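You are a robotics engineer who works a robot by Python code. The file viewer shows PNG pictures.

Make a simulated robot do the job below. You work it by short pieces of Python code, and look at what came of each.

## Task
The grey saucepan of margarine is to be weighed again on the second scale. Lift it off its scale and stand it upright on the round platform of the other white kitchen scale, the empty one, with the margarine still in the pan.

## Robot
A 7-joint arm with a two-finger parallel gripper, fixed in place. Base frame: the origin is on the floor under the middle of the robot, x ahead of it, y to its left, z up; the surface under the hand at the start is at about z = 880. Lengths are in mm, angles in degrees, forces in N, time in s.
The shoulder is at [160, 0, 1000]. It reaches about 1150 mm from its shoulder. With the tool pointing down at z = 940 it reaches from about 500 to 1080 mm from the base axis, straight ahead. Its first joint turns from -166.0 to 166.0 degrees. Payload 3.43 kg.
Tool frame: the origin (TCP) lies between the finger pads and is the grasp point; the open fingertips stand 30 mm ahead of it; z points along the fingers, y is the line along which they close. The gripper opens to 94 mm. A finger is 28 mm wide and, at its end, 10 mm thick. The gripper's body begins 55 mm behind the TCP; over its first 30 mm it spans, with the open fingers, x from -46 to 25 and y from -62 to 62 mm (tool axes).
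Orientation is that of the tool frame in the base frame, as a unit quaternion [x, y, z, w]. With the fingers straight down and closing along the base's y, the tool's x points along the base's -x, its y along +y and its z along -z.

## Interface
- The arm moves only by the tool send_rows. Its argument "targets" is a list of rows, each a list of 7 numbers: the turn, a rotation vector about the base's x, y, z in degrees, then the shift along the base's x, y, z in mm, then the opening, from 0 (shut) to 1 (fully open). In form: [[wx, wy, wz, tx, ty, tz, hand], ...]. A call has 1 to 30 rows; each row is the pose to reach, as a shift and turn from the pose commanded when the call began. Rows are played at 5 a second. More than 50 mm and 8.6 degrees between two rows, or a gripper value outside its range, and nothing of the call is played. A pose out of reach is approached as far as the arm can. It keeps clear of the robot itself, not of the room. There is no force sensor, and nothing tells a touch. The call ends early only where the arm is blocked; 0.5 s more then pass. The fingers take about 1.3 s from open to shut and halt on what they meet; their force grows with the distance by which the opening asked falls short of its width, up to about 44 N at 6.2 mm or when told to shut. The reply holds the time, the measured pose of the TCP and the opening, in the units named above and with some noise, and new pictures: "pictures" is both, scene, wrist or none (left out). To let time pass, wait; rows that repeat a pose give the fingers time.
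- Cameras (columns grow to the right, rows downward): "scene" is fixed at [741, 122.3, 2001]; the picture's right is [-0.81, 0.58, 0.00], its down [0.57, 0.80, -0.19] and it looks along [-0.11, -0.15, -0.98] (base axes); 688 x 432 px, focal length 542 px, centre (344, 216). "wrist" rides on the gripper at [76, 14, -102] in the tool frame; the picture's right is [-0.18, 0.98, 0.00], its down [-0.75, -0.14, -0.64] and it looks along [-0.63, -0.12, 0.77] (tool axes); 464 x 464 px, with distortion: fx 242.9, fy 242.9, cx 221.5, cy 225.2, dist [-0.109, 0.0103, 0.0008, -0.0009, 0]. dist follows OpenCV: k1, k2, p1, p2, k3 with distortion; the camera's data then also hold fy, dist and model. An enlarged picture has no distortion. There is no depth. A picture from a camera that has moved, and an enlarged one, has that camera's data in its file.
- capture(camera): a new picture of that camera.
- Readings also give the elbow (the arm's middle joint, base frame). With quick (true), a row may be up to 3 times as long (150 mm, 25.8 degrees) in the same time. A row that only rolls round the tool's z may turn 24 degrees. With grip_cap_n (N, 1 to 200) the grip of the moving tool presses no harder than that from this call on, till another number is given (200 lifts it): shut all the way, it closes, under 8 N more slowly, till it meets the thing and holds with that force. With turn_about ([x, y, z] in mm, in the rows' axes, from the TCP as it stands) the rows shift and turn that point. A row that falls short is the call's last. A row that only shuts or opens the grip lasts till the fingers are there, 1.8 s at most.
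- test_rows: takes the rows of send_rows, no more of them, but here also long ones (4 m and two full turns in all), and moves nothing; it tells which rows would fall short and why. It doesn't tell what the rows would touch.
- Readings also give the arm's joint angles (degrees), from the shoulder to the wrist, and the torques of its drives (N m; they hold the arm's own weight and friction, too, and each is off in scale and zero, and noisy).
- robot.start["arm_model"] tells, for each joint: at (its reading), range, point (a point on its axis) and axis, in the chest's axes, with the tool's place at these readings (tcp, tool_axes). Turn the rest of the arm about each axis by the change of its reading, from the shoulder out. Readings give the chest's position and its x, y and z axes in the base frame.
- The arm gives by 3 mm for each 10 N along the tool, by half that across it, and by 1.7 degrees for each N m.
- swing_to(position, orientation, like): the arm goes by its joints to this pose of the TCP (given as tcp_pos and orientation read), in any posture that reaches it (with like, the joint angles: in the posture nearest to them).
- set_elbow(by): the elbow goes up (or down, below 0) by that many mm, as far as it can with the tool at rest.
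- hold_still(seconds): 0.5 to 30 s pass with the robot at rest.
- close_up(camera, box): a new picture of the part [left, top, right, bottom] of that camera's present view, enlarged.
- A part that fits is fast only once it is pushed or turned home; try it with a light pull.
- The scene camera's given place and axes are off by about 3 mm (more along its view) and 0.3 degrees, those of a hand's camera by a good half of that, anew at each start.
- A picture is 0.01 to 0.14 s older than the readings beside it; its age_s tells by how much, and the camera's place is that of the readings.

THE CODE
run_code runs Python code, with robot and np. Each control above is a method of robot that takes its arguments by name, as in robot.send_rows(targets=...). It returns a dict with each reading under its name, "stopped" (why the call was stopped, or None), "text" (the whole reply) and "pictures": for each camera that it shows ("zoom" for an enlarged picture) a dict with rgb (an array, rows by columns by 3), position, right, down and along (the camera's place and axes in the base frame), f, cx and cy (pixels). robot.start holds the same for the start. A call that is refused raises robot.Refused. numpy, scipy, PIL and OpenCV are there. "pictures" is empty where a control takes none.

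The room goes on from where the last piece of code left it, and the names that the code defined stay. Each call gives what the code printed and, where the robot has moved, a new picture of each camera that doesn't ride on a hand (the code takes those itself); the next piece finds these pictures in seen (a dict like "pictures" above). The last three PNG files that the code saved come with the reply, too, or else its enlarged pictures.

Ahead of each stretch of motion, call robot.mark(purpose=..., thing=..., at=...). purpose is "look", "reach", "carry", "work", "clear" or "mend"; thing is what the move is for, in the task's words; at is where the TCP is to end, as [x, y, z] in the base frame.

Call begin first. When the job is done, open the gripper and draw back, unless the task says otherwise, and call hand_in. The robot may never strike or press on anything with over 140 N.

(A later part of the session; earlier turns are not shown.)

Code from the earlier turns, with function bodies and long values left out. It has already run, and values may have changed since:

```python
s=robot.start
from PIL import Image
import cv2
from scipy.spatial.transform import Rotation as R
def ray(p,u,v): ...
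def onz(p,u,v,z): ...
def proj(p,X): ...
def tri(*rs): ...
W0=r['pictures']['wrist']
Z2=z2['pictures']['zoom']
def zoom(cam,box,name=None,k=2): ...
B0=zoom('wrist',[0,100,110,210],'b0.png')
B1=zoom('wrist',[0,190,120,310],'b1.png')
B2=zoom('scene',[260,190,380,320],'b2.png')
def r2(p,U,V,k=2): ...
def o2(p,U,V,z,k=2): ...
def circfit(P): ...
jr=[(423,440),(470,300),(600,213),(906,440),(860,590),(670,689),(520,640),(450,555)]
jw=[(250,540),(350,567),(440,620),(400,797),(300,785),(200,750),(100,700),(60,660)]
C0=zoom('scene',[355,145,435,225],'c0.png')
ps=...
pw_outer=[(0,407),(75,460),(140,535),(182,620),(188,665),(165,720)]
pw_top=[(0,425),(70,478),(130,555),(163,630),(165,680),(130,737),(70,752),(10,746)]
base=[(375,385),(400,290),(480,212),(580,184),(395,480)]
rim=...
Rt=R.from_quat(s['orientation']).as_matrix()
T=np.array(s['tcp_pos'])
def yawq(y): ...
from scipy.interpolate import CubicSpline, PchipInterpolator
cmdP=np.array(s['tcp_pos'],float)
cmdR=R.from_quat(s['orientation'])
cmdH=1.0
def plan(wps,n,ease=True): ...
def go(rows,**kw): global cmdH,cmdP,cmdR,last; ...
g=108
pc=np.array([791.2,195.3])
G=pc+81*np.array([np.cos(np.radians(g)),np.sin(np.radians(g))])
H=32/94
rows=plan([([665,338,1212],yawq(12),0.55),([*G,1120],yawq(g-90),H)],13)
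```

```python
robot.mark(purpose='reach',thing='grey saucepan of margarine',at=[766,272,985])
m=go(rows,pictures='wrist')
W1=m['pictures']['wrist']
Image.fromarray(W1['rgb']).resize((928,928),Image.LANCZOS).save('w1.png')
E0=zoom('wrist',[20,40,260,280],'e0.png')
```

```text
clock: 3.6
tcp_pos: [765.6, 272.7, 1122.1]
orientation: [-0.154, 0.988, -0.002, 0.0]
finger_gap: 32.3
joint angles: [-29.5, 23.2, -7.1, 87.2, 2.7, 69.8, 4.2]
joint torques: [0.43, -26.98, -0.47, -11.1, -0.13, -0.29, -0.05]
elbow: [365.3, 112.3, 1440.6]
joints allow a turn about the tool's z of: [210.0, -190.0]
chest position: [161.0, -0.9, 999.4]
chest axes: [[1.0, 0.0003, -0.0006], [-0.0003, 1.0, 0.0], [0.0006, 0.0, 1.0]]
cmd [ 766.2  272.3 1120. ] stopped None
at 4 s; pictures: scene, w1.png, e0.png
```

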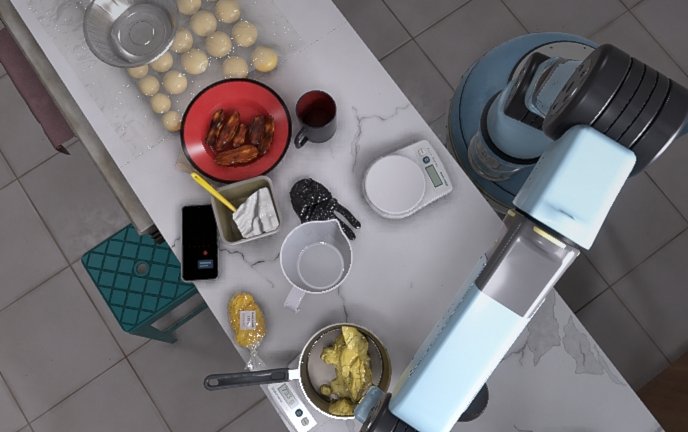

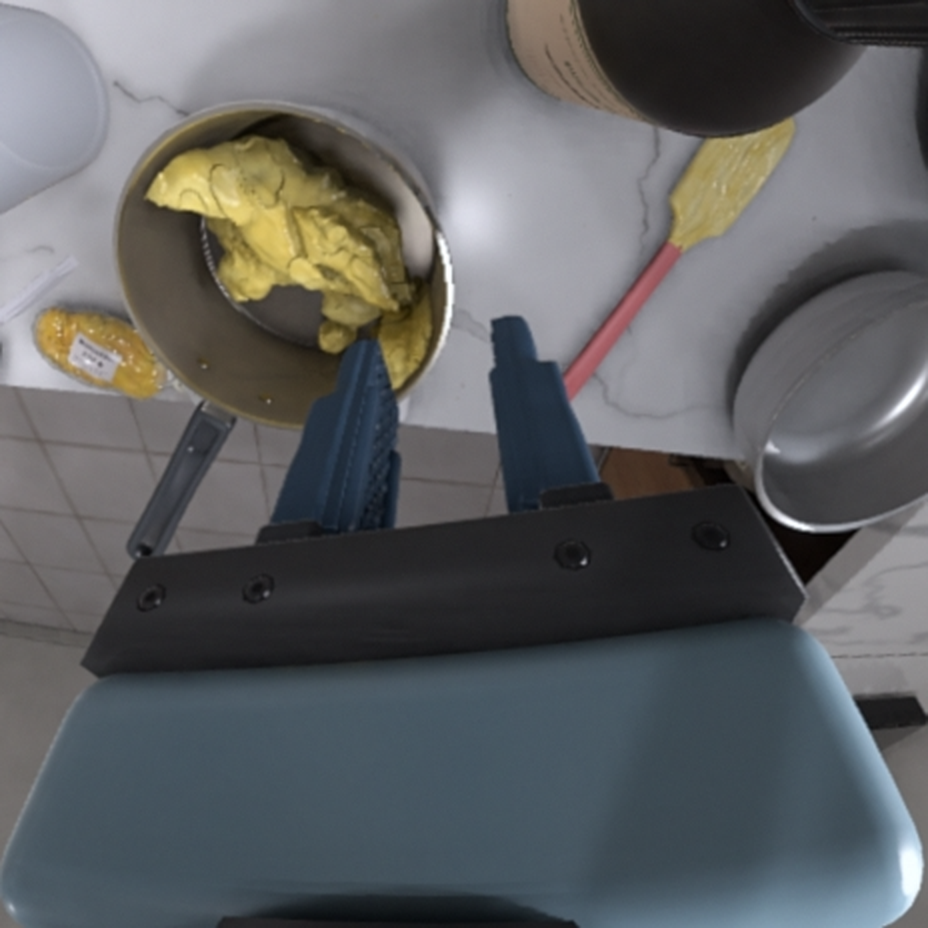

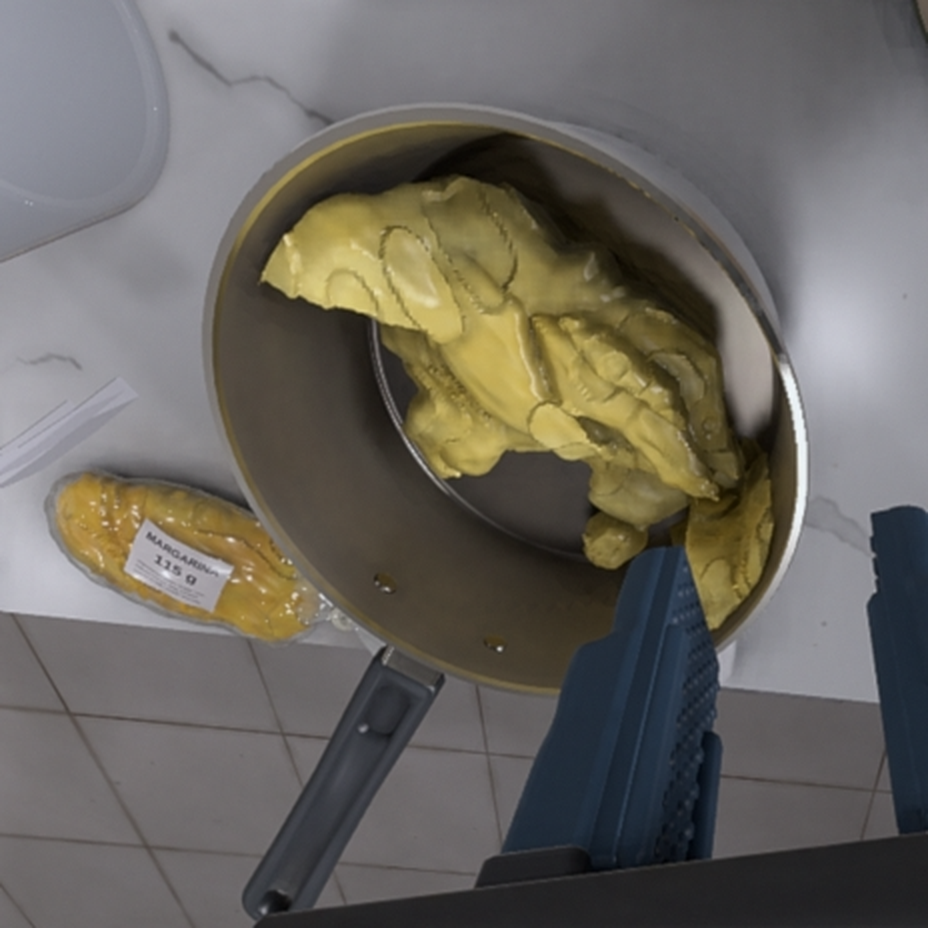

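```python
rimw=[(203,335),(222,240),(300,143),(430,102),(520,112),(807,440),(800,530),(770,600),(740,638),(520,694),(330,607),(250,505),(215,420)]
for z in (995,1000,1005,1010,1015):
    print(z,circfit([o2(A1,*q,z) for q in rim]),circfit([o2(E0,*q,z) for q in rimw]))
print('rivets',tri(r2(A1,366,379),r2(E0,385,583)),tri(r2(A1,378,553),r2(E0,494,645)))
print('marg corner',tri(r2(A1,663,112),r2(E0,261,280)))
print('marg tip',tri(r2(A1,760,675),r2(E0,716,497)))
print('marg ridge',tri(r2(A1,785,340),r2(E0,532,318)))
print('marg spike',tri(r2(A1,880,357),r2(E0,593,260)))
print('handle hole',tri(r2(A0,222,450),r2(E0,272,905)))
print('handle root',tri(r2(A0,1122,290),r2(E0,382,662)))
fs=[(405,370),(425,285),(480,200),(560,147),(640,125),(920,250),(965,360),(968,450),(930,570)]
fw=[(375,325),(382,380),(410,440),(450,490),(510,533),(570,555)]
for z in (910,915,920,925):
    print(z,circfit([o2(A1,*q,z) for q in fs]),np.array([np.linalg.norm(o2(E0,*q,z)[:2]-circfit([o2(A1,*q,z) for q in fs])[0]) for q in fw]))
print('vein',tri(r2(B2,375,645),r2(E0,78,366)))
E1=zoom('wrist',[150,70,250,170],'e1.png')
E2=zoom('wrist',[130,140,320,290],'e2.png')
```

```text
995 (array([791.5, 195.6]), np.float64(83.3), np.float64(0.42)) (array([791.5, 193.6]), np.float64(84.9), np.float64(0.61))
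1000 (array([791.2, 195.3]), np.float64(82.9), np.float64(0.42)) (array([789.3, 195.1]), np.float64(83.1), np.float64(0.59))
1005 (array([791. , 194.9]), np.float64(82.5), np.float64(0.42)) (array([787.1, 196.6]), np.float64(81.2), np.float64(0.58))
1010 (array([790.7, 194.5]), np.float64(82.1), np.float64(0.41)) (array([784.8, 198.1]), np.float64(79.3), np.float64(0.57))
1015 (array([790.5, 194.2]), np.float64(81.7), np.float64(0.41)) (array([782.6, 199.6]), np.float64(77.5), np.float64(0.55))
rivets (array([845.4, 139.5, 979.6]), [0.7, 0.7]) (array([866. , 174.2, 980.2]), [0.3, 0.3])
marg corner (array([751.2, 129.8, 989.4]), [0.7, 0.7])
marg tip (array([809.5, 250.9, 957.6]), [1.4, 1.4])
marg ridge (array([758.9, 191.5, 960.4]), [0.7, 0.7])
marg spike (array([742.4, 208.8, 953.5]), [0.6, 0.6])
handle hole (array([ 990.1,   77.7, 1012.3]), [0.3, 0.3])
handle root (array([873.2, 135.9, 987.8]), [0.2, 0.2])
910 (array([791.6, 194.6]), np.float64(72.9), np.float64(0.63)) [74.2 75.2 74.8 74.5 73.6 73.4]
915 (array([791.4, 194.3]), np.float64(72.6), np.float64(0.63)) [71.9 72.5 71.7 71.3 70.6 70.7]
920 (array([791.2, 194. ]), np.float64(72.3), np.float64(0.63)) [69.5 69.7 68.7 68.1 67.5 68. ]
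925 (array([791. , 193.6]), np.float64(71.9), np.float64(0.62)) [67.2 67.  65.7 65.  64.5 65.3]
vein (array([821.8, -16.3, 879.2]), [0.4, 0.4])
at 4 s; pictures: e1.png, e2.png
```

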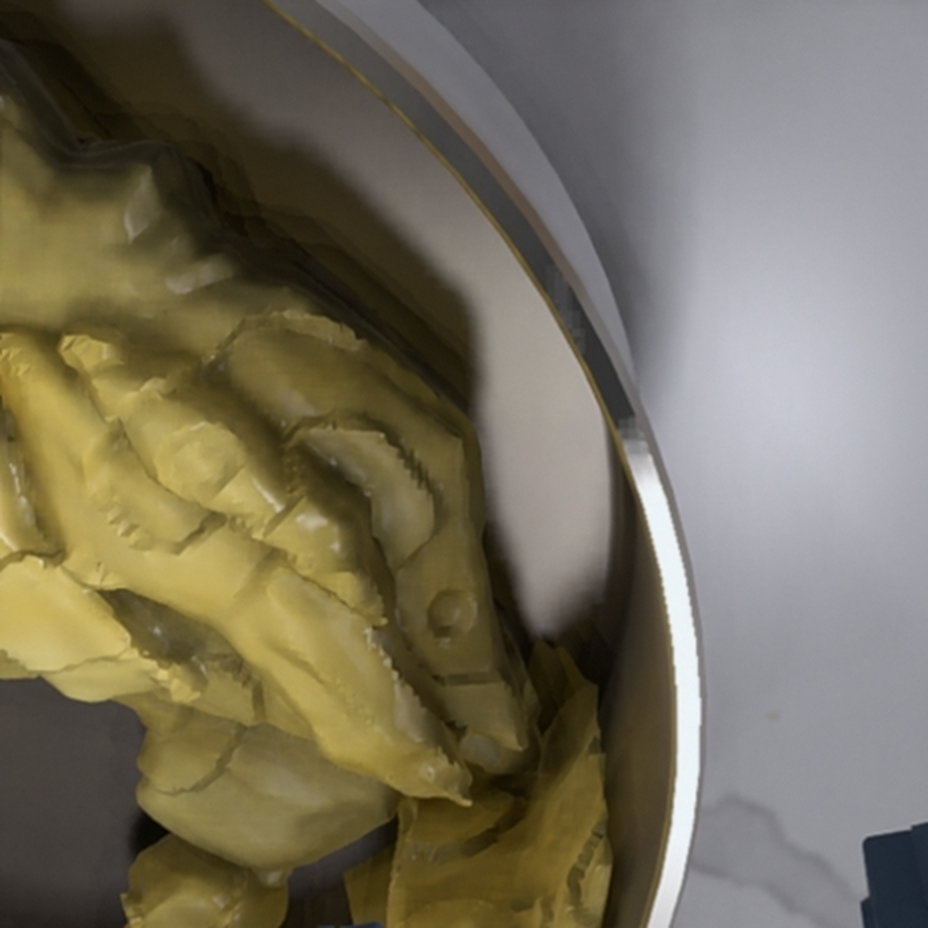

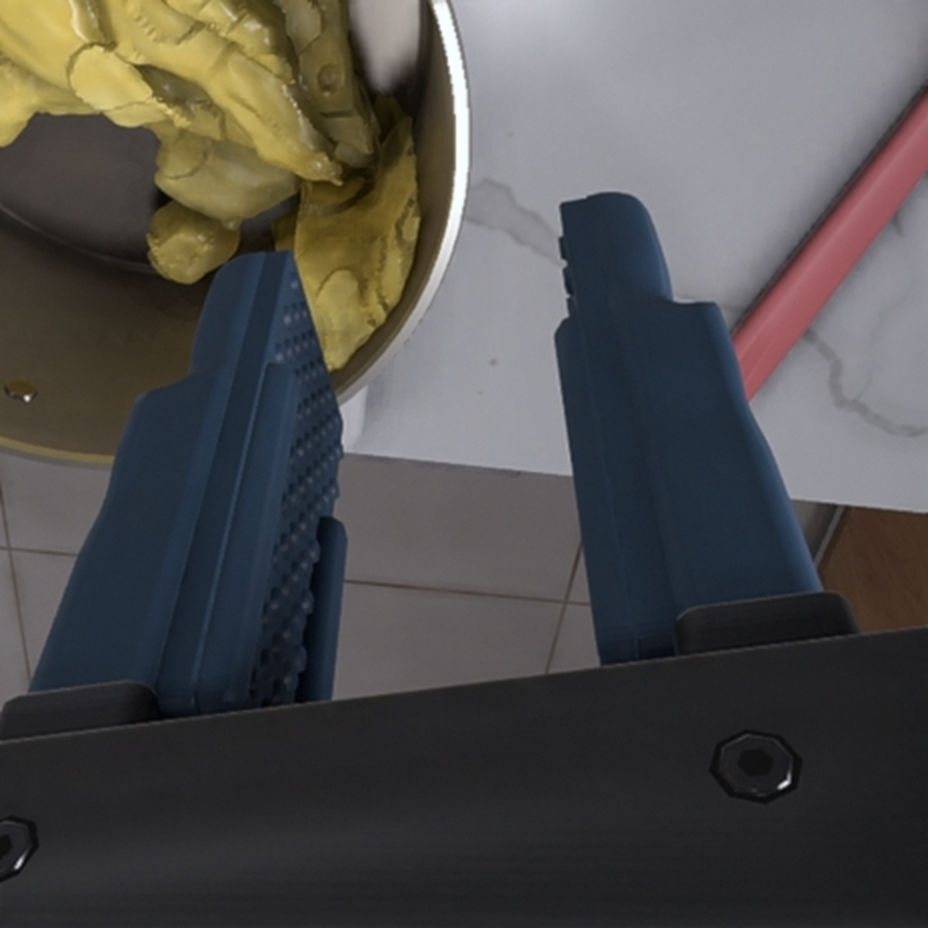

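```python
pc=np.array([790.6,194.8])
def pol(X): 
    v=X[:2]-pc;return round(float(np.linalg.norm(v)),1),round(float(np.degrees(np.arctan2(v[1],v[0]))),1),round(float(X[2]),1)
for a,b in [((891,540),(465,435)),((815,600),(450,612)),((860,427),(300,315)),((838,497),(335,545)),((815,372),(70,345)),((800,660),(520,745))]:
    X,e=tri(r2(A1,*a),r2(E1,*b));print(pol(X),e)
# outline of the finger's swept box in the scene enlargement
im=cv2.resize(A1['rgb'],None,fx=2,fy=2,interpolation=cv2.INTER_CUBIC)
u=np.array([np.cos(np.radians(g)),np.sin(np.radians(g))]);t=np.array([-u[1],u[0]])
for z,col in((953,(255,0,0)),):
    for r0,r1 in((57.5,67.5),(93.5,103.5)):
        P=[[*(pc+u*a+t*b),z] for a,b in((r0,-14),(r0,14),(r1,14),(r1,-14))]
        cv2.polylines(im,[(proj(A1,P)*2+.5).astype(np.int32)],True,col,2)
Image.fromarray(im).save('ov.png')
```

```text
(56.9, 115.5, 946.6) [0.2, 0.2]
(51.5, 91.6, 945.5) [1.0, 1.0]
(43.0, 140.0, 931.4) [1.0, 1.0]
(40.4, 117.6, 970.4) [2.9, 2.9]
(33.8, 168.3, 964.6) [0.5, 0.5]
(61.7, 80.8, 957.0) [0.8, 0.8]
at 4 s; pictures: ov.png
```

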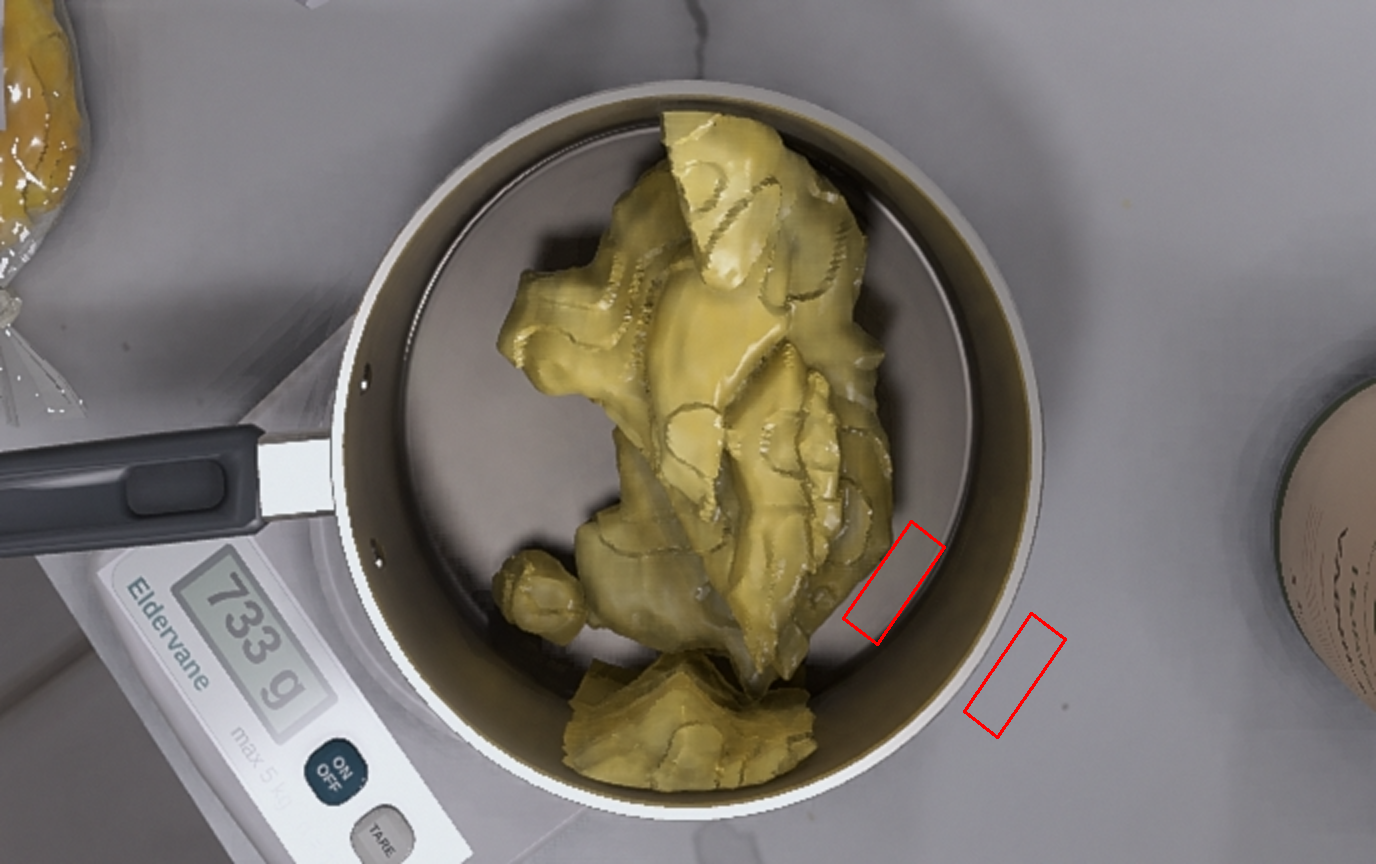

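```python
G=pc+80.5*u
robot.mark(purpose='reach',thing='grey saucepan of margarine',at=[*G,982])
rows=plan([([*G,1050],cmdR,22/94),([*G,982],cmdR,22/94)],8)
m=go(rows,pictures='wrist')
W2=m['pictures']['wrist']
Image.fromarray(W2['rgb']).resize((928,928),Image.LANCZOS).save('w2.png')
F0=zoom('wrist',[110,60,330,280],'f0.png')
```

```text
clock: 5.6
tcp_pos: [767.4, 271.0, 983.2]
orientation: [-0.154, 0.988, 0.0, 0.001]
finger_gap: 22.2
joint angles: [-29.6, 29.3, -7.5, 96.7, 4.5, 54.1, 2.6]
joint torques: [0.36, -29.32, -0.65, -9.73, -0.15, -0.34, -0.05]
elbow: [408.0, 131.5, 1413.3]
joints allow a turn about the tool's z of: [210.0, -230.0]
chest position: [161.1, -0.9, 999.4]
chest axes: [[1.0, 0.0003, -0.0007], [-0.0003, 1.0, -0.0001], [0.0007, 0.0001, 1.0]]
cmd [765.7 271.4 982. ] stopped None
at 6 s; pictures: scene, w2.png, f0.png
```

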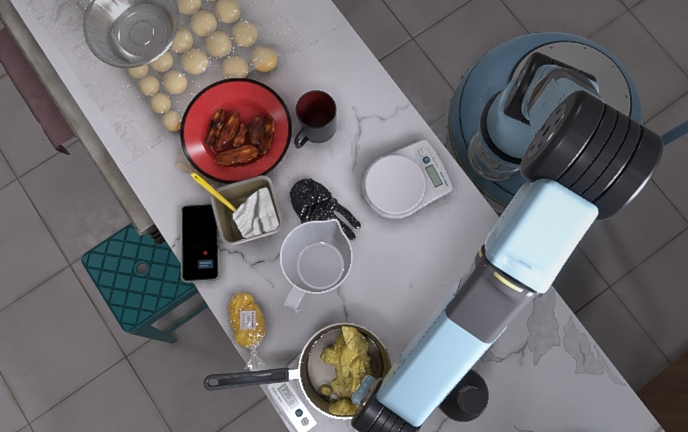

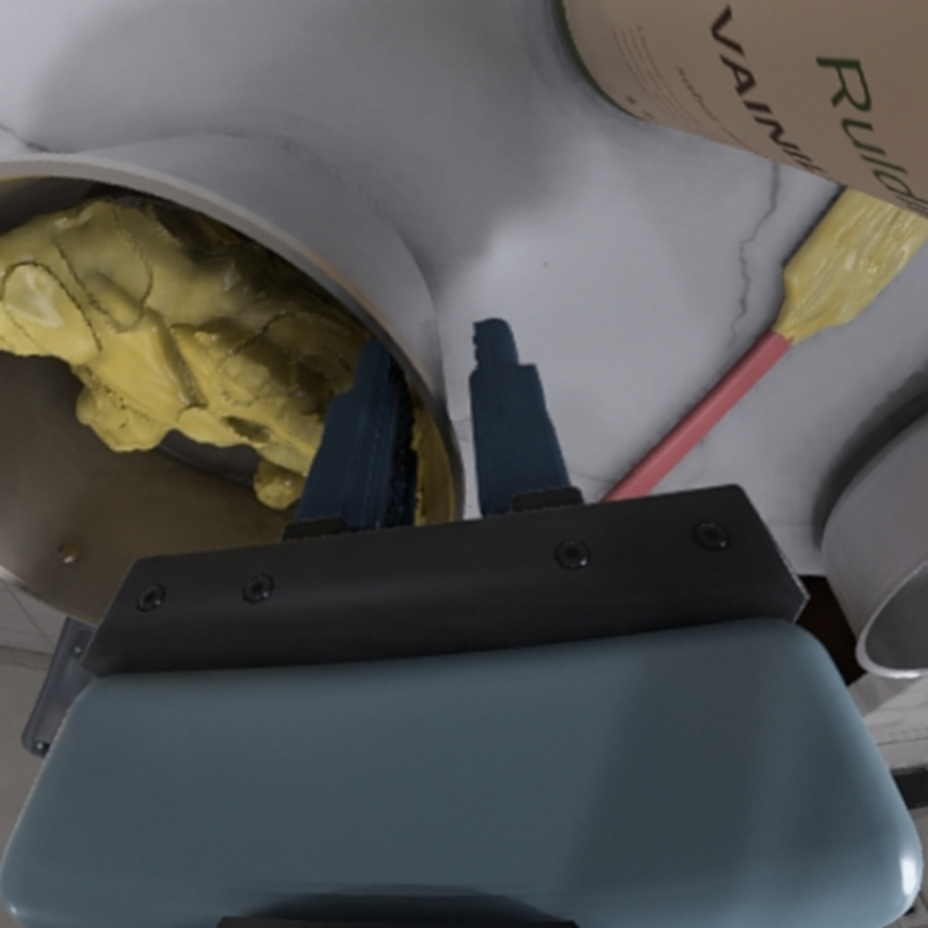

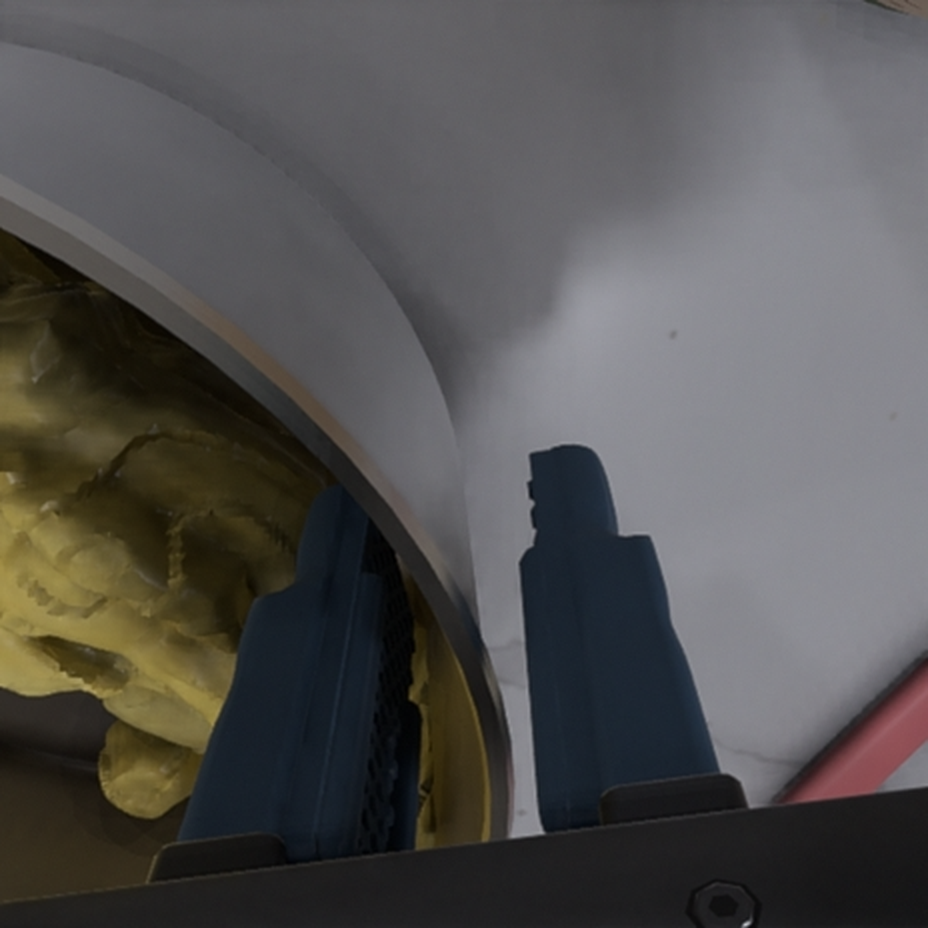

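```python
ro=[(0,175),(100,228),(220,310),(330,420),(420,525),(480,640),(511,760),(510,830)]
print([round(float(np.linalg.norm(o2(F0,*q,998)[:2]-pc)),1) for q in ro])
robot.mark(purpose='reach',thing='grey saucepan of margarine',at=[*G,982])
m=go([[0,0,0,0,0,0,0]],pictures='wrist')
W3=m['pictures']['wrist'];grip=m
Image.fromarray(W3['rgb']).resize((928,928),Image.LANCZOS).save('w3.png')
G0=zoom('wrist',[0,60,240,300],'g0.png')
G1=zoom('scene',[190,290,410,432],'g1.png')
```

```text
[84.9, 85.1, 85.1, 84.1, 84.2, 83.7, 83.4, 83.3]
clock: 6.4
tcp_pos: [766.2, 269.0, 984.3]
orientation: [-0.15, 0.989, -0.009, 0.001]
finger_gap: 8.2
joint angles: [-30.3, 29.3, -8.1, 96.7, 3.5, 54.5, 3.9]
joint torques: [0.35, -26.89, -0.69, -10.16, 0.24, -0.74, -0.34]
elbow: [404.5, 133.2, 1416.6]
joints allow a turn about the tool's z of: [210.0, -230.0]
chest position: [160.8, -0.9, 999.5]
chest axes: [[1.0, 0.0002, -0.0004], [-0.0002, 1.0, 0.0], [0.0004, 0.0, 1.0]]
cmd [765.7 271.4 982. ] stopped None
at 6 s; pictures: scene, w3.png, g0.png, g1.png
```

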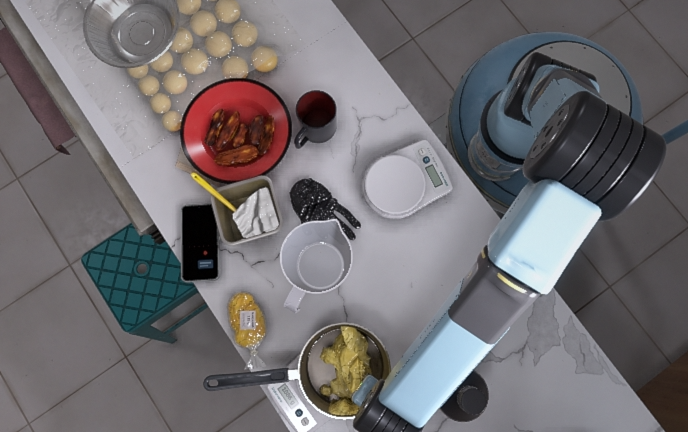

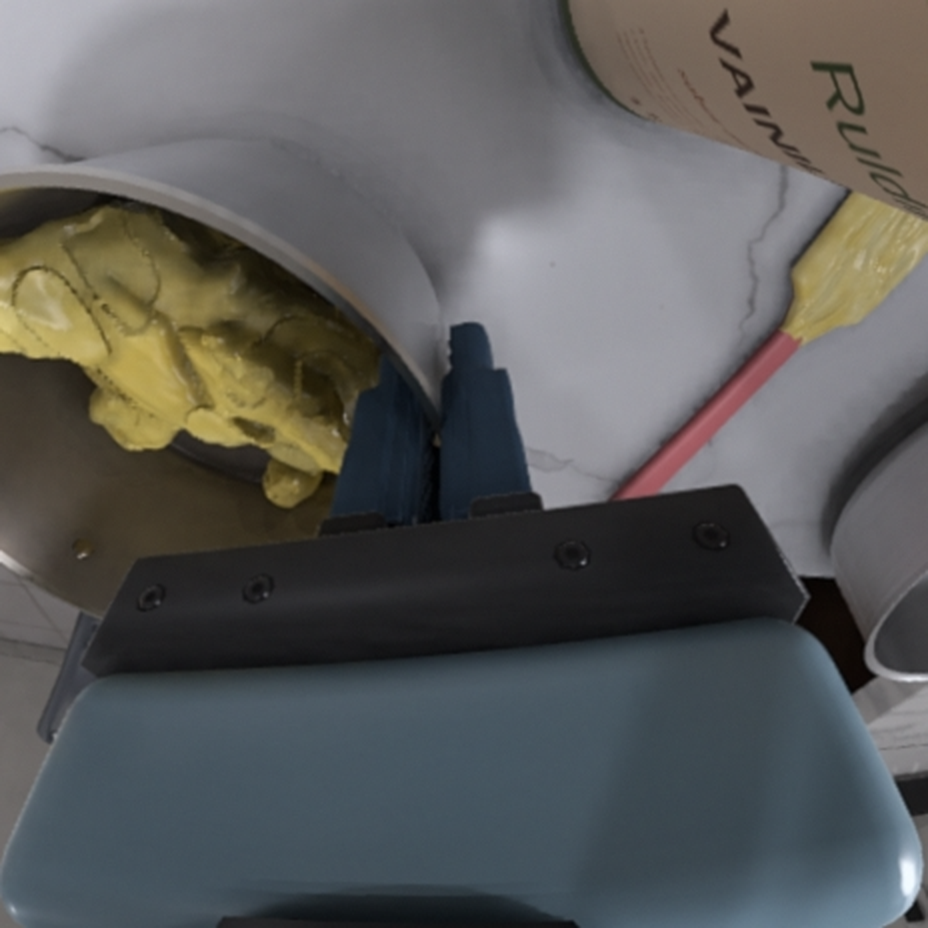

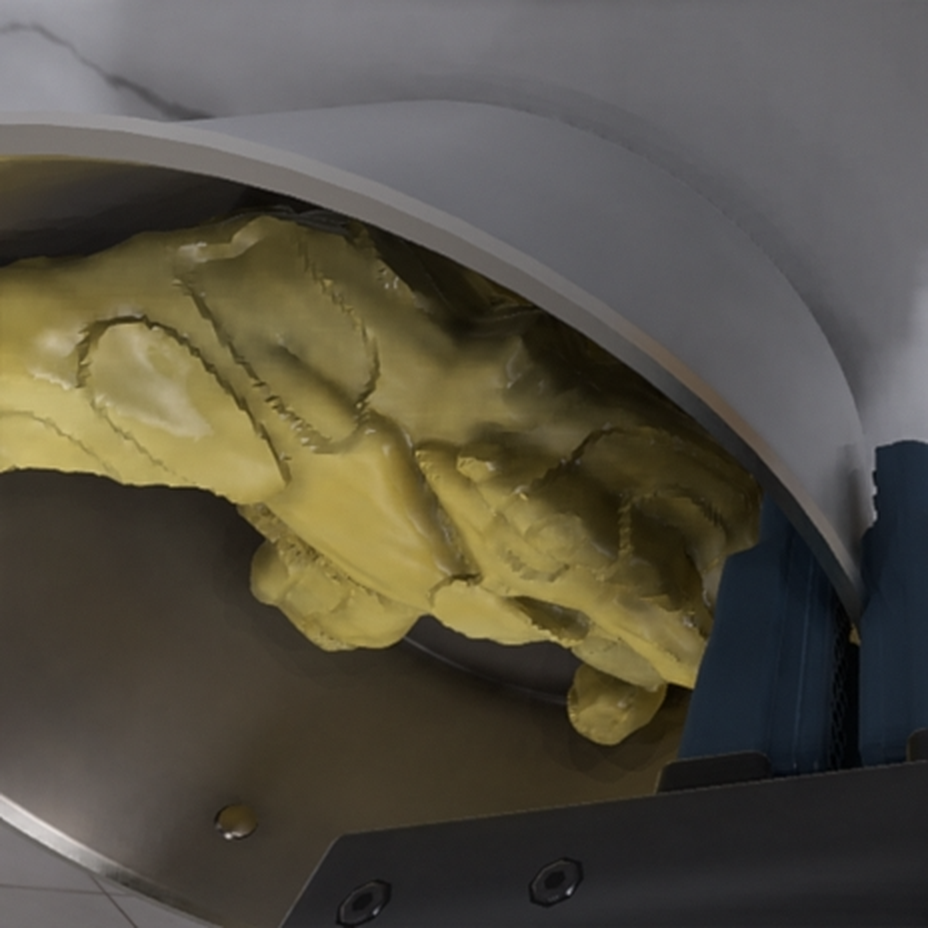

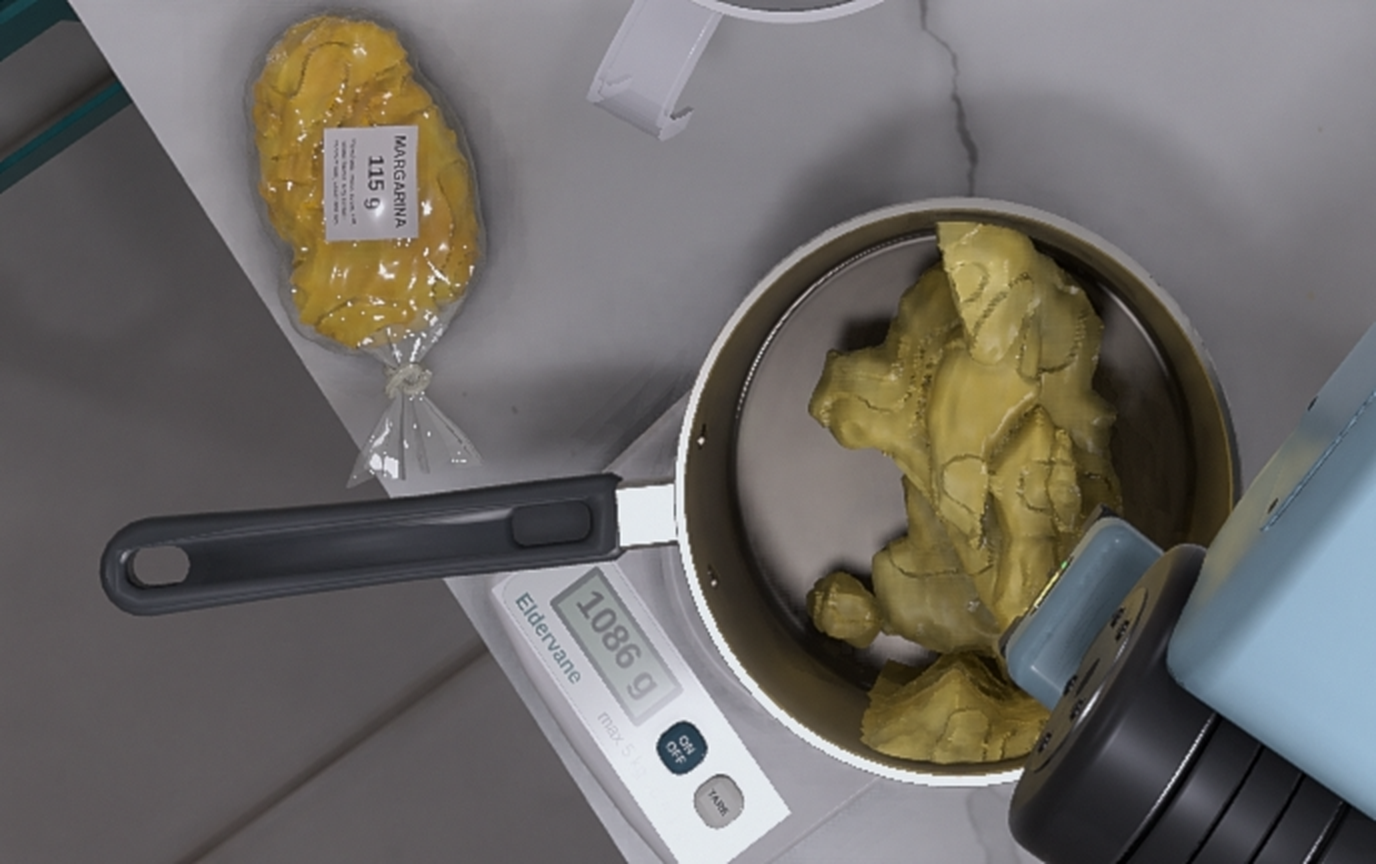

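```python
robot.mark(purpose='carry',thing='grey saucepan of margarine',at=[515,38,984])
rows=plan([(cmdP+[0,0,60],cmdR,0)],7)
m=go(rows,pictures='wrist')
W4=m['pictures']['wrist'];lift=m
Image.fromarray(W4['rgb']).resize((928,928),Image.LANCZOS).save('w4.png')
H0=zoom('wrist',[0,60,240,300],'h0.png')
H1=zoom('scene',[190,290,410,432],'h1.png')
```

```text
clock: 8.5
tcp_pos: [765.3, 271.0, 1042.8]
orientation: [-0.158, 0.987, 0.001, 0.002]
finger_gap: 7.5
joint angles: [-29.5, 26.0, -7.4, 93.4, 3.8, 60.6, 2.8]
joint torques: [1.16, -32.89, -1.65, -13.46, -0.62, -0.27, -0.05]
elbow: [388.6, 121.2, 1428.0]
joints allow a turn about the tool's z of: [210.0, -230.0]
chest position: [161.2, -0.8, 999.4]
chest axes: [[1.0, 0.0002, -0.0009], [-0.0002, 1.0, -0.0002], [0.0009, 0.0002, 1.0]]
cmd [ 765.7  271.4 1042. ] stopped None
at 9 s; pictures: scene, w4.png, h0.png, h1.png
```

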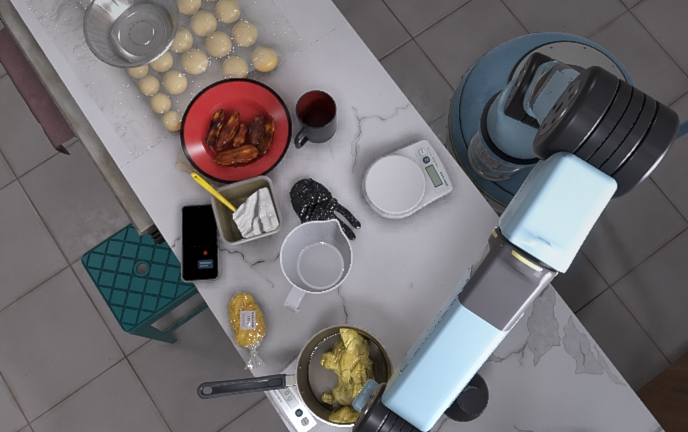

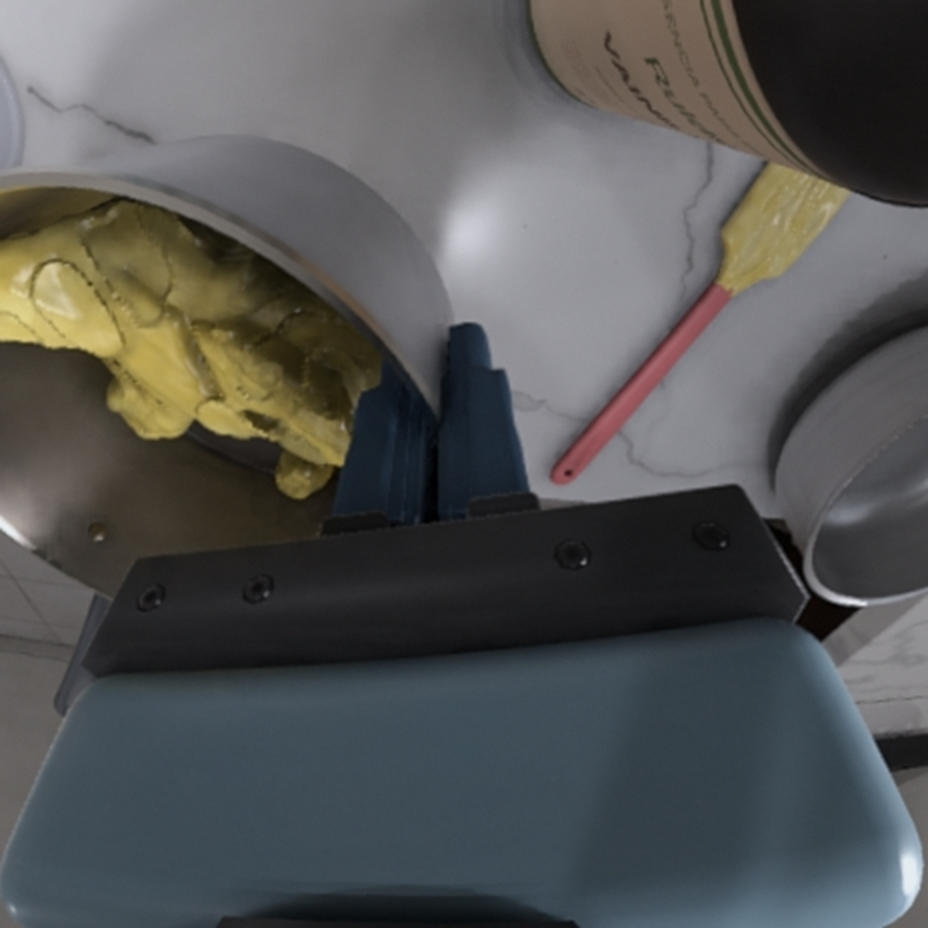

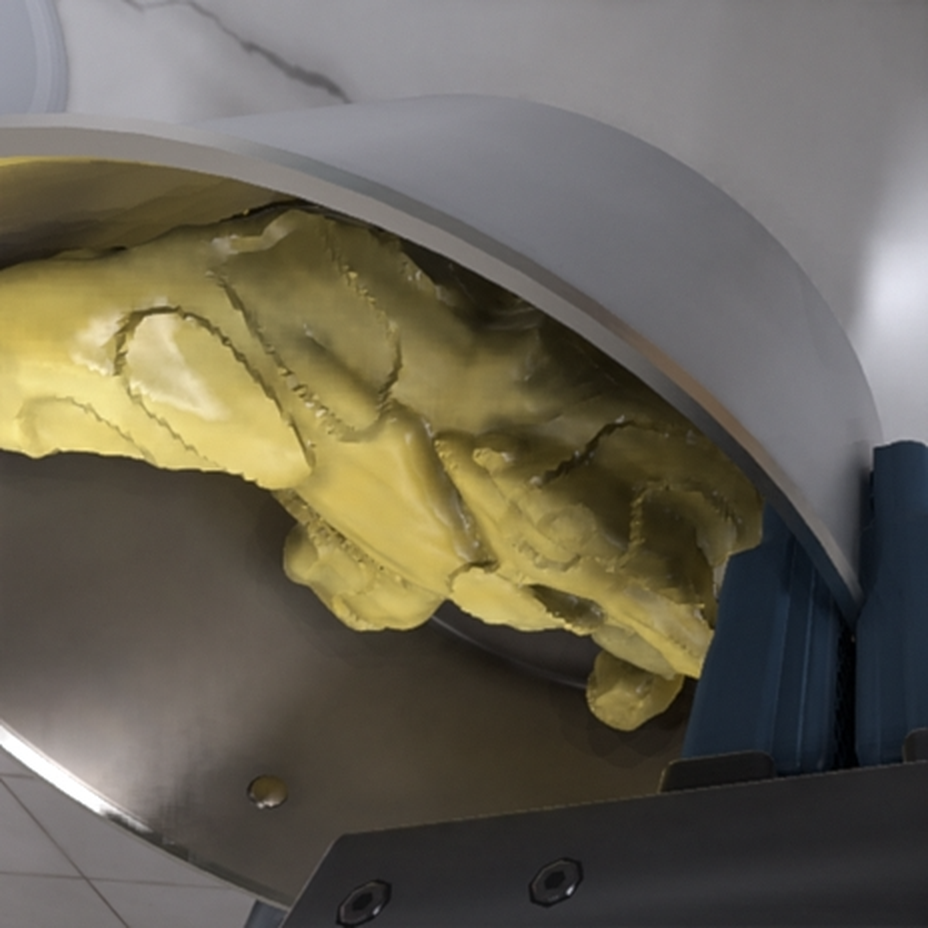

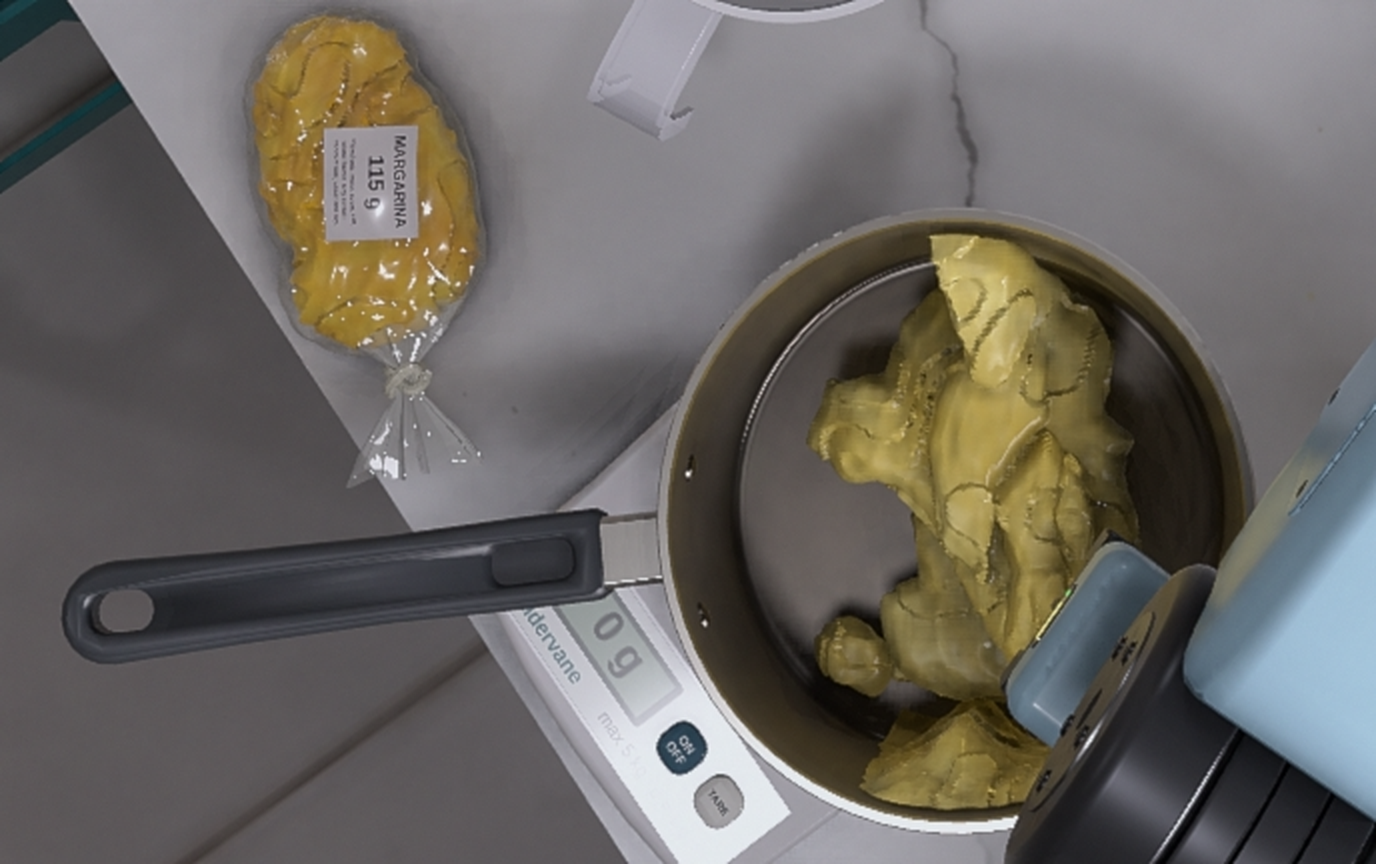

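```python
from scipy.optimize import least_squares
C=np.array([790.9,195.0,998.0]) # rim centre at rest
feat=dict(r1=(845.4,139.5,979.6),r2=(866,174.2,980.2),mc=(751.2,129.8,989.4),hh=(990.1,77.7,1012.3),hr=(873.2,135.9,987.8),mr=(758.9,191.5,960.4),sp=(742.4,208.8,953.5))
feat={k:np.array(v)-C for k,v in feat.items()}
def fit(obs,rims,x0,Rr=83.2):
    def res(x):
        Rm=R.from_rotvec(x[:3],degrees=True);c=x[3:];o=[]
        for p,k,U,V in obs:
            oo,d=r2(p,U,V);X=c+Rm.apply(feat[k]);o+=list(np.cross(X-oo,d))
        n=Rm.apply([0,0,1])
        for p,pts in rims:
            for q in pts:
                oo,d=r2(p,*q);X=oo+d*((c-oo)@n)/(d@n);o.append(np.linalg.norm(X-c)-Rr)
        return np.array(o)
    f=least_squares(res,x0);return f.x,np.round(f.fun,1)
rimG0=[(50,114),(200,126),(350,172),(500,240),(640,325),(740,420),(820,520)]
xg,e=fit([(G1,'r1',701,436),(G1,'r2',713,576),(G1,'mc',937,222),(G1,'hh',160,565),(G1,'hr',617,487),(G1,'mr',1040,405),(G1,'sp',1113,418),(G0,'r1',236,822),(G0,'mr',416,448)],
  [(G0,rimG0),(G1,[(675,500),(720,337),(820,238),(960,197),(1100,232),(1200,335),(960,787),(800,740),(710,645)])],[0,0,0,*C]);print(xg,e)
rimH0=[(50,114),(200,128),(350,172),(500,244),(640,333),(740,425),(820,525)]
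xl,e=fit([(H1,'r1',690,467),(H1,'r2',704,616),(H1,'mc',930,235),(H1,'hh',126,610),(H1,'hr',600,517),(H1,'mr',1045,428),(H1,'sp',1133,442),(H0,'r1',267,792),(H0,'mr',436,435)],
  [(H0,rimH0),(H1,[(657,520),(715,335),(820,243),(960,208),(1100,245),(1215,355),(960,834),(800,790),(700,690)])],[0,0,0,*(C+[0,0,55])]);print(xl,e)
```

```text
[  1.   -0.7   0.4 791.2 194.4 999.1] [-0.3 -0.7 -0.   0.  -0.1 -0.  -0.1 -0.8 -0.  -0.1  0.2 -0.   0.7 -0.7
  0.1  0.8  0.4  0.   0.1 -0.2 -0.  -0.2  1.1 -1.6 -1.6  0.7 -1.3  0.9
  1.1  0.6  0.4  0.6 -0.3 -0.9  0.3 -0.7 -1.  -0.3  0.7 -0.1  0.7  1.4
  2. ]
[   5.     1.1    1.7  793.2  195.9 1052.4] [-0.2 -0.6 -0.   0.3 -0.4  0.  -0.1 -0.8 -0.   0.5  0.8  0.1 -0.4 -0.1
 -0.1 -0.1 -0.4 -0.   0.9  1.   0.1 -0.4  0.8 -1.3 -1.3  0.8 -1.1  1.2
  1.1  0.8  0.3  0.4 -0.1 -0.5  0.6  0.2 -0.5 -0.6 -0.4  0.4  0.8  1.5
  2. ]
at 9 s; pictures: none, as the robot has not moved
```

```python
Rp=R.from_rotvec(xl[:3],degrees=True);cp=xl[3:].copy()
relP=Rp.inv().apply(cmdP-cp);relR=Rp.inv()*cmdR
def tool(c,yaw,h=0):
    Rm=R.from_euler('z',yaw,degrees=True);return (np.array(c)+Rm.apply(relP),Rm*relR,h)
D=np.array([495.8,-40.0]);th=-17
wps=[tool([787,191,1135],1),tool([730,148,1168],-3),tool([580,28,1168],-13),tool([505,-33,1115],-16.5),tool([*D,1023],th)]
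rows=plan(wps,26)
jug=np.array([717,4.])
for rw in rows:
    Rt_=R.from_rotvec(rw[:3],degrees=True)*cmdR;Pt=cmdP+rw[3:6];Rm=Rt_*relR.inv();c=Pt-Rm.apply(relP)
    print(Pt,c,'bottom',round(c[2]-86),'jug gap',round(min(np.linalg.norm(c[:2]-jug)-148,np.linalg.norm(c[:2]-[648,-30])-83)),'bottle gap',round(np.linalg.norm(c[:2]-[650,338])-126),Rm.as_rotvec(degrees=True))
print(np.linalg.norm(np.diff(rows[:,3:6],axis=0),axis=1).max())
print(robot.test_rows(targets=np.vstack([rows,rows[-1]+[0,0,0,0,0,-28,0]]).tolist())['text'])
```

```text
[ 765.7  271.3 1049.8] [ 793.1  195.9 1061.1] bottom 975 jug gap 58 bottle gap 76 [4.4 0.9 1.7]
[ 765.5  271.1 1060.8] [ 792.9  195.9 1073.3] bottom 987 jug gap 58 bottle gap 76 [3.5 0.7 1.7]
[ 765.   270.5 1074.2] [ 792.2  195.5 1088.2] bottom 1002 jug gap 58 bottle gap 75 [2.5 0.5 1.6]
[ 764.1  269.5 1089.2] [ 791.1  194.7 1104.8] bottom 1019 jug gap 57 bottle gap 75 [1.3 0.3 1.5]
[ 762.7  267.8 1104.4] [ 789.4  193.2 1121.4] bottom 1035 jug gap 55 bottle gap 75 [0.4 0.1 1.3]
[ 760.6  265.4 1118.2] [ 786.8  190.8 1135.7] bottom 1050 jug gap 51 bottle gap 75 [-0. -0.  1.]
[ 751.3  257.7 1131.6] [ 776.5  182.8 1149.1] bottom 1063 jug gap 40 bottle gap 74 [-0.  -0.   0.2]
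[ 732.4  242.9 1144. ] [ 755.7  167.3 1161.5] bottom 1076 jug gap 20 bottle gap 75 [-0.  -0.  -1.2]
[ 710.9  225.8 1150.5] [ 732.1  149.6 1167.9] bottom 1082 jug gap -2 bottle gap 79 [-0.  -0.  -2.9]
[ 691.4  209.6 1150.5] [ 710.7  132.9 1168. ] bottom 1082 jug gap -19 bottle gap 88 [ 0.   0.  -4.3]
[ 670.6  191.9 1150.5] [ 687.7  114.7 1168. ] bottom 1082 jug gap -33 bottle gap 100 [ 0.  0. -6.]
[ 648.9  173.2 1150.5] [ 663.7   95.5 1168. ] bottom 1082 jug gap -42 bottle gap 117 [ 0.   0.  -7.7]
[ 626.9  154.1 1150.5] [ 639.4   76.  1168. ] bottom 1082 jug gap -42 bottle gap 136 [ 0.   0.  -9.3]
[ 605.1  135.  1150.5] [ 615.4   56.6 1168. ] bottom 1082 jug gap -34 bottle gap 158 [  0.    0.  -10.9]
[ 584.1  116.7 1150.5] [ 592.5   38.1 1168. ] bottom 1082 jug gap -19 bottle gap 179 [  0.    0.  -12.3]
[ 563.8   99.2 1149.5] [ 570.6   20.4 1167. ] bottom 1081 jug gap -1 bottle gap 201 [ -0.   -0.  -13.5]
[ 541.6   79.9 1140.4] [ 546.8    1.  1157.9] bottom 1072 jug gap 22 bottle gap 226 [  0.   -0.  -14.6]
[ 521.5   62.5 1125.7] [ 525.4  -16.5 1143.2] bottom 1057 jug gap 40 bottle gap 250 [  0.    0.  -15.6]
[ 507.4   50.4 1109.1] [ 510.4  -28.7 1126.6] bottom 1041 jug gap 55 bottle gap 266 [  0.    0.  -16.2]
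[ 501.4   45.3 1093.4] [ 504.   -33.8 1110.9] bottom 1025 jug gap 61 bottle gap 273 [ -0.   -0.  -16.6]
[ 498.4   42.8 1076.3] [ 500.8  -36.2 1093.8] bottom 1008 jug gap 64 bottle gap 277 [ -0.   -0.  -16.7]
[ 496.3   41.1 1058.3] [ 498.5  -38.  1075.8] bottom 990 jug gap 67 bottle gap 279 [ -0.   -0.  -16.9]
[ 494.9   40.  1041.2] [ 497.   -39.1 1058.7] bottom 973 jug gap 68 bottle gap 281 [ -0.   -0.  -16.9]
[ 494.2   39.4 1026.1] [ 496.2  -39.7 1043.6] bottom 958 jug gap 69 bottle gap 282 [ -0.  -0. -17.]
[ 493.9   39.1 1014.1] [ 495.9  -39.9 1031.6] bottom 946 jug gap 69 bottle gap 282 [ -0.  -0. -17.]
[ 493.8   39.1 1005.5] [ 495.8  -40.  1023. ] bottom 937 jug gap 70 bottle gap 282 [ -0.   0. -17.]
30.745831307216875
every row is in reach
at 9 s; pictures: scene
```

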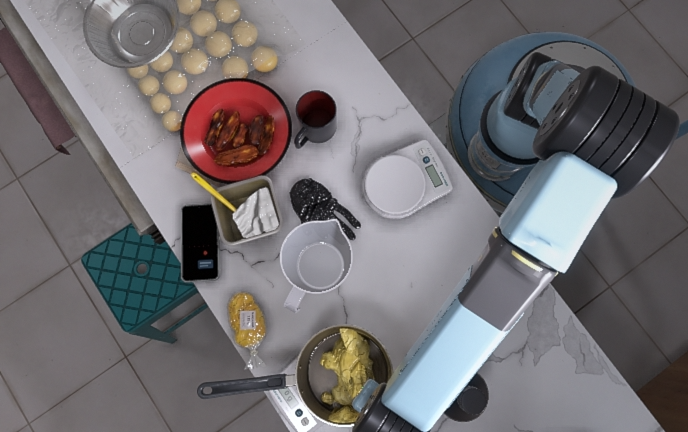

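```python
robot.mark(purpose='carry',thing='grey saucepan of margarine',at=[494,39,980])
m=go(rows,pictures='wrist')
W5=m['pictures']['wrist'];above=m
Image.fromarray(W5['rgb']).resize((928,928),Image.LANCZOS).save('w5.png')
I0=zoom('wrist',[0,60,240,300],'i0.png')
I1=zoom('scene',[260,95,480,245],'i1.png')
```

```text
clock: 14.5
tcp_pos: [494.3, 40.3, 1008.4]
orientation: [0.005, 0.999, -0.044, -0.003]
finger_gap: 7.5
joint angles: [-26.0, -5.1, -15.4, 140.5, -8.8, 45.9, 17.4]
joint torques: [0.71, -9.52, 0.73, -10.9, -0.91, -0.08, 0.0]
elbow: [160.8, -9.9, 1499.4]
joints allow a turn about the tool's z of: [150.0, -190.0]
chest position: [161.0, -1.0, 999.4]
chest axes: [[1.0, 0.0, -0.0006], [0.0, 1.0, 0.0], [0.0006, 0.0, 1.0]]
cmd [ 493.8   39.1 1005.5] stopped None
at 15 s; pictures: scene, w5.png, i0.png, i1.png
```

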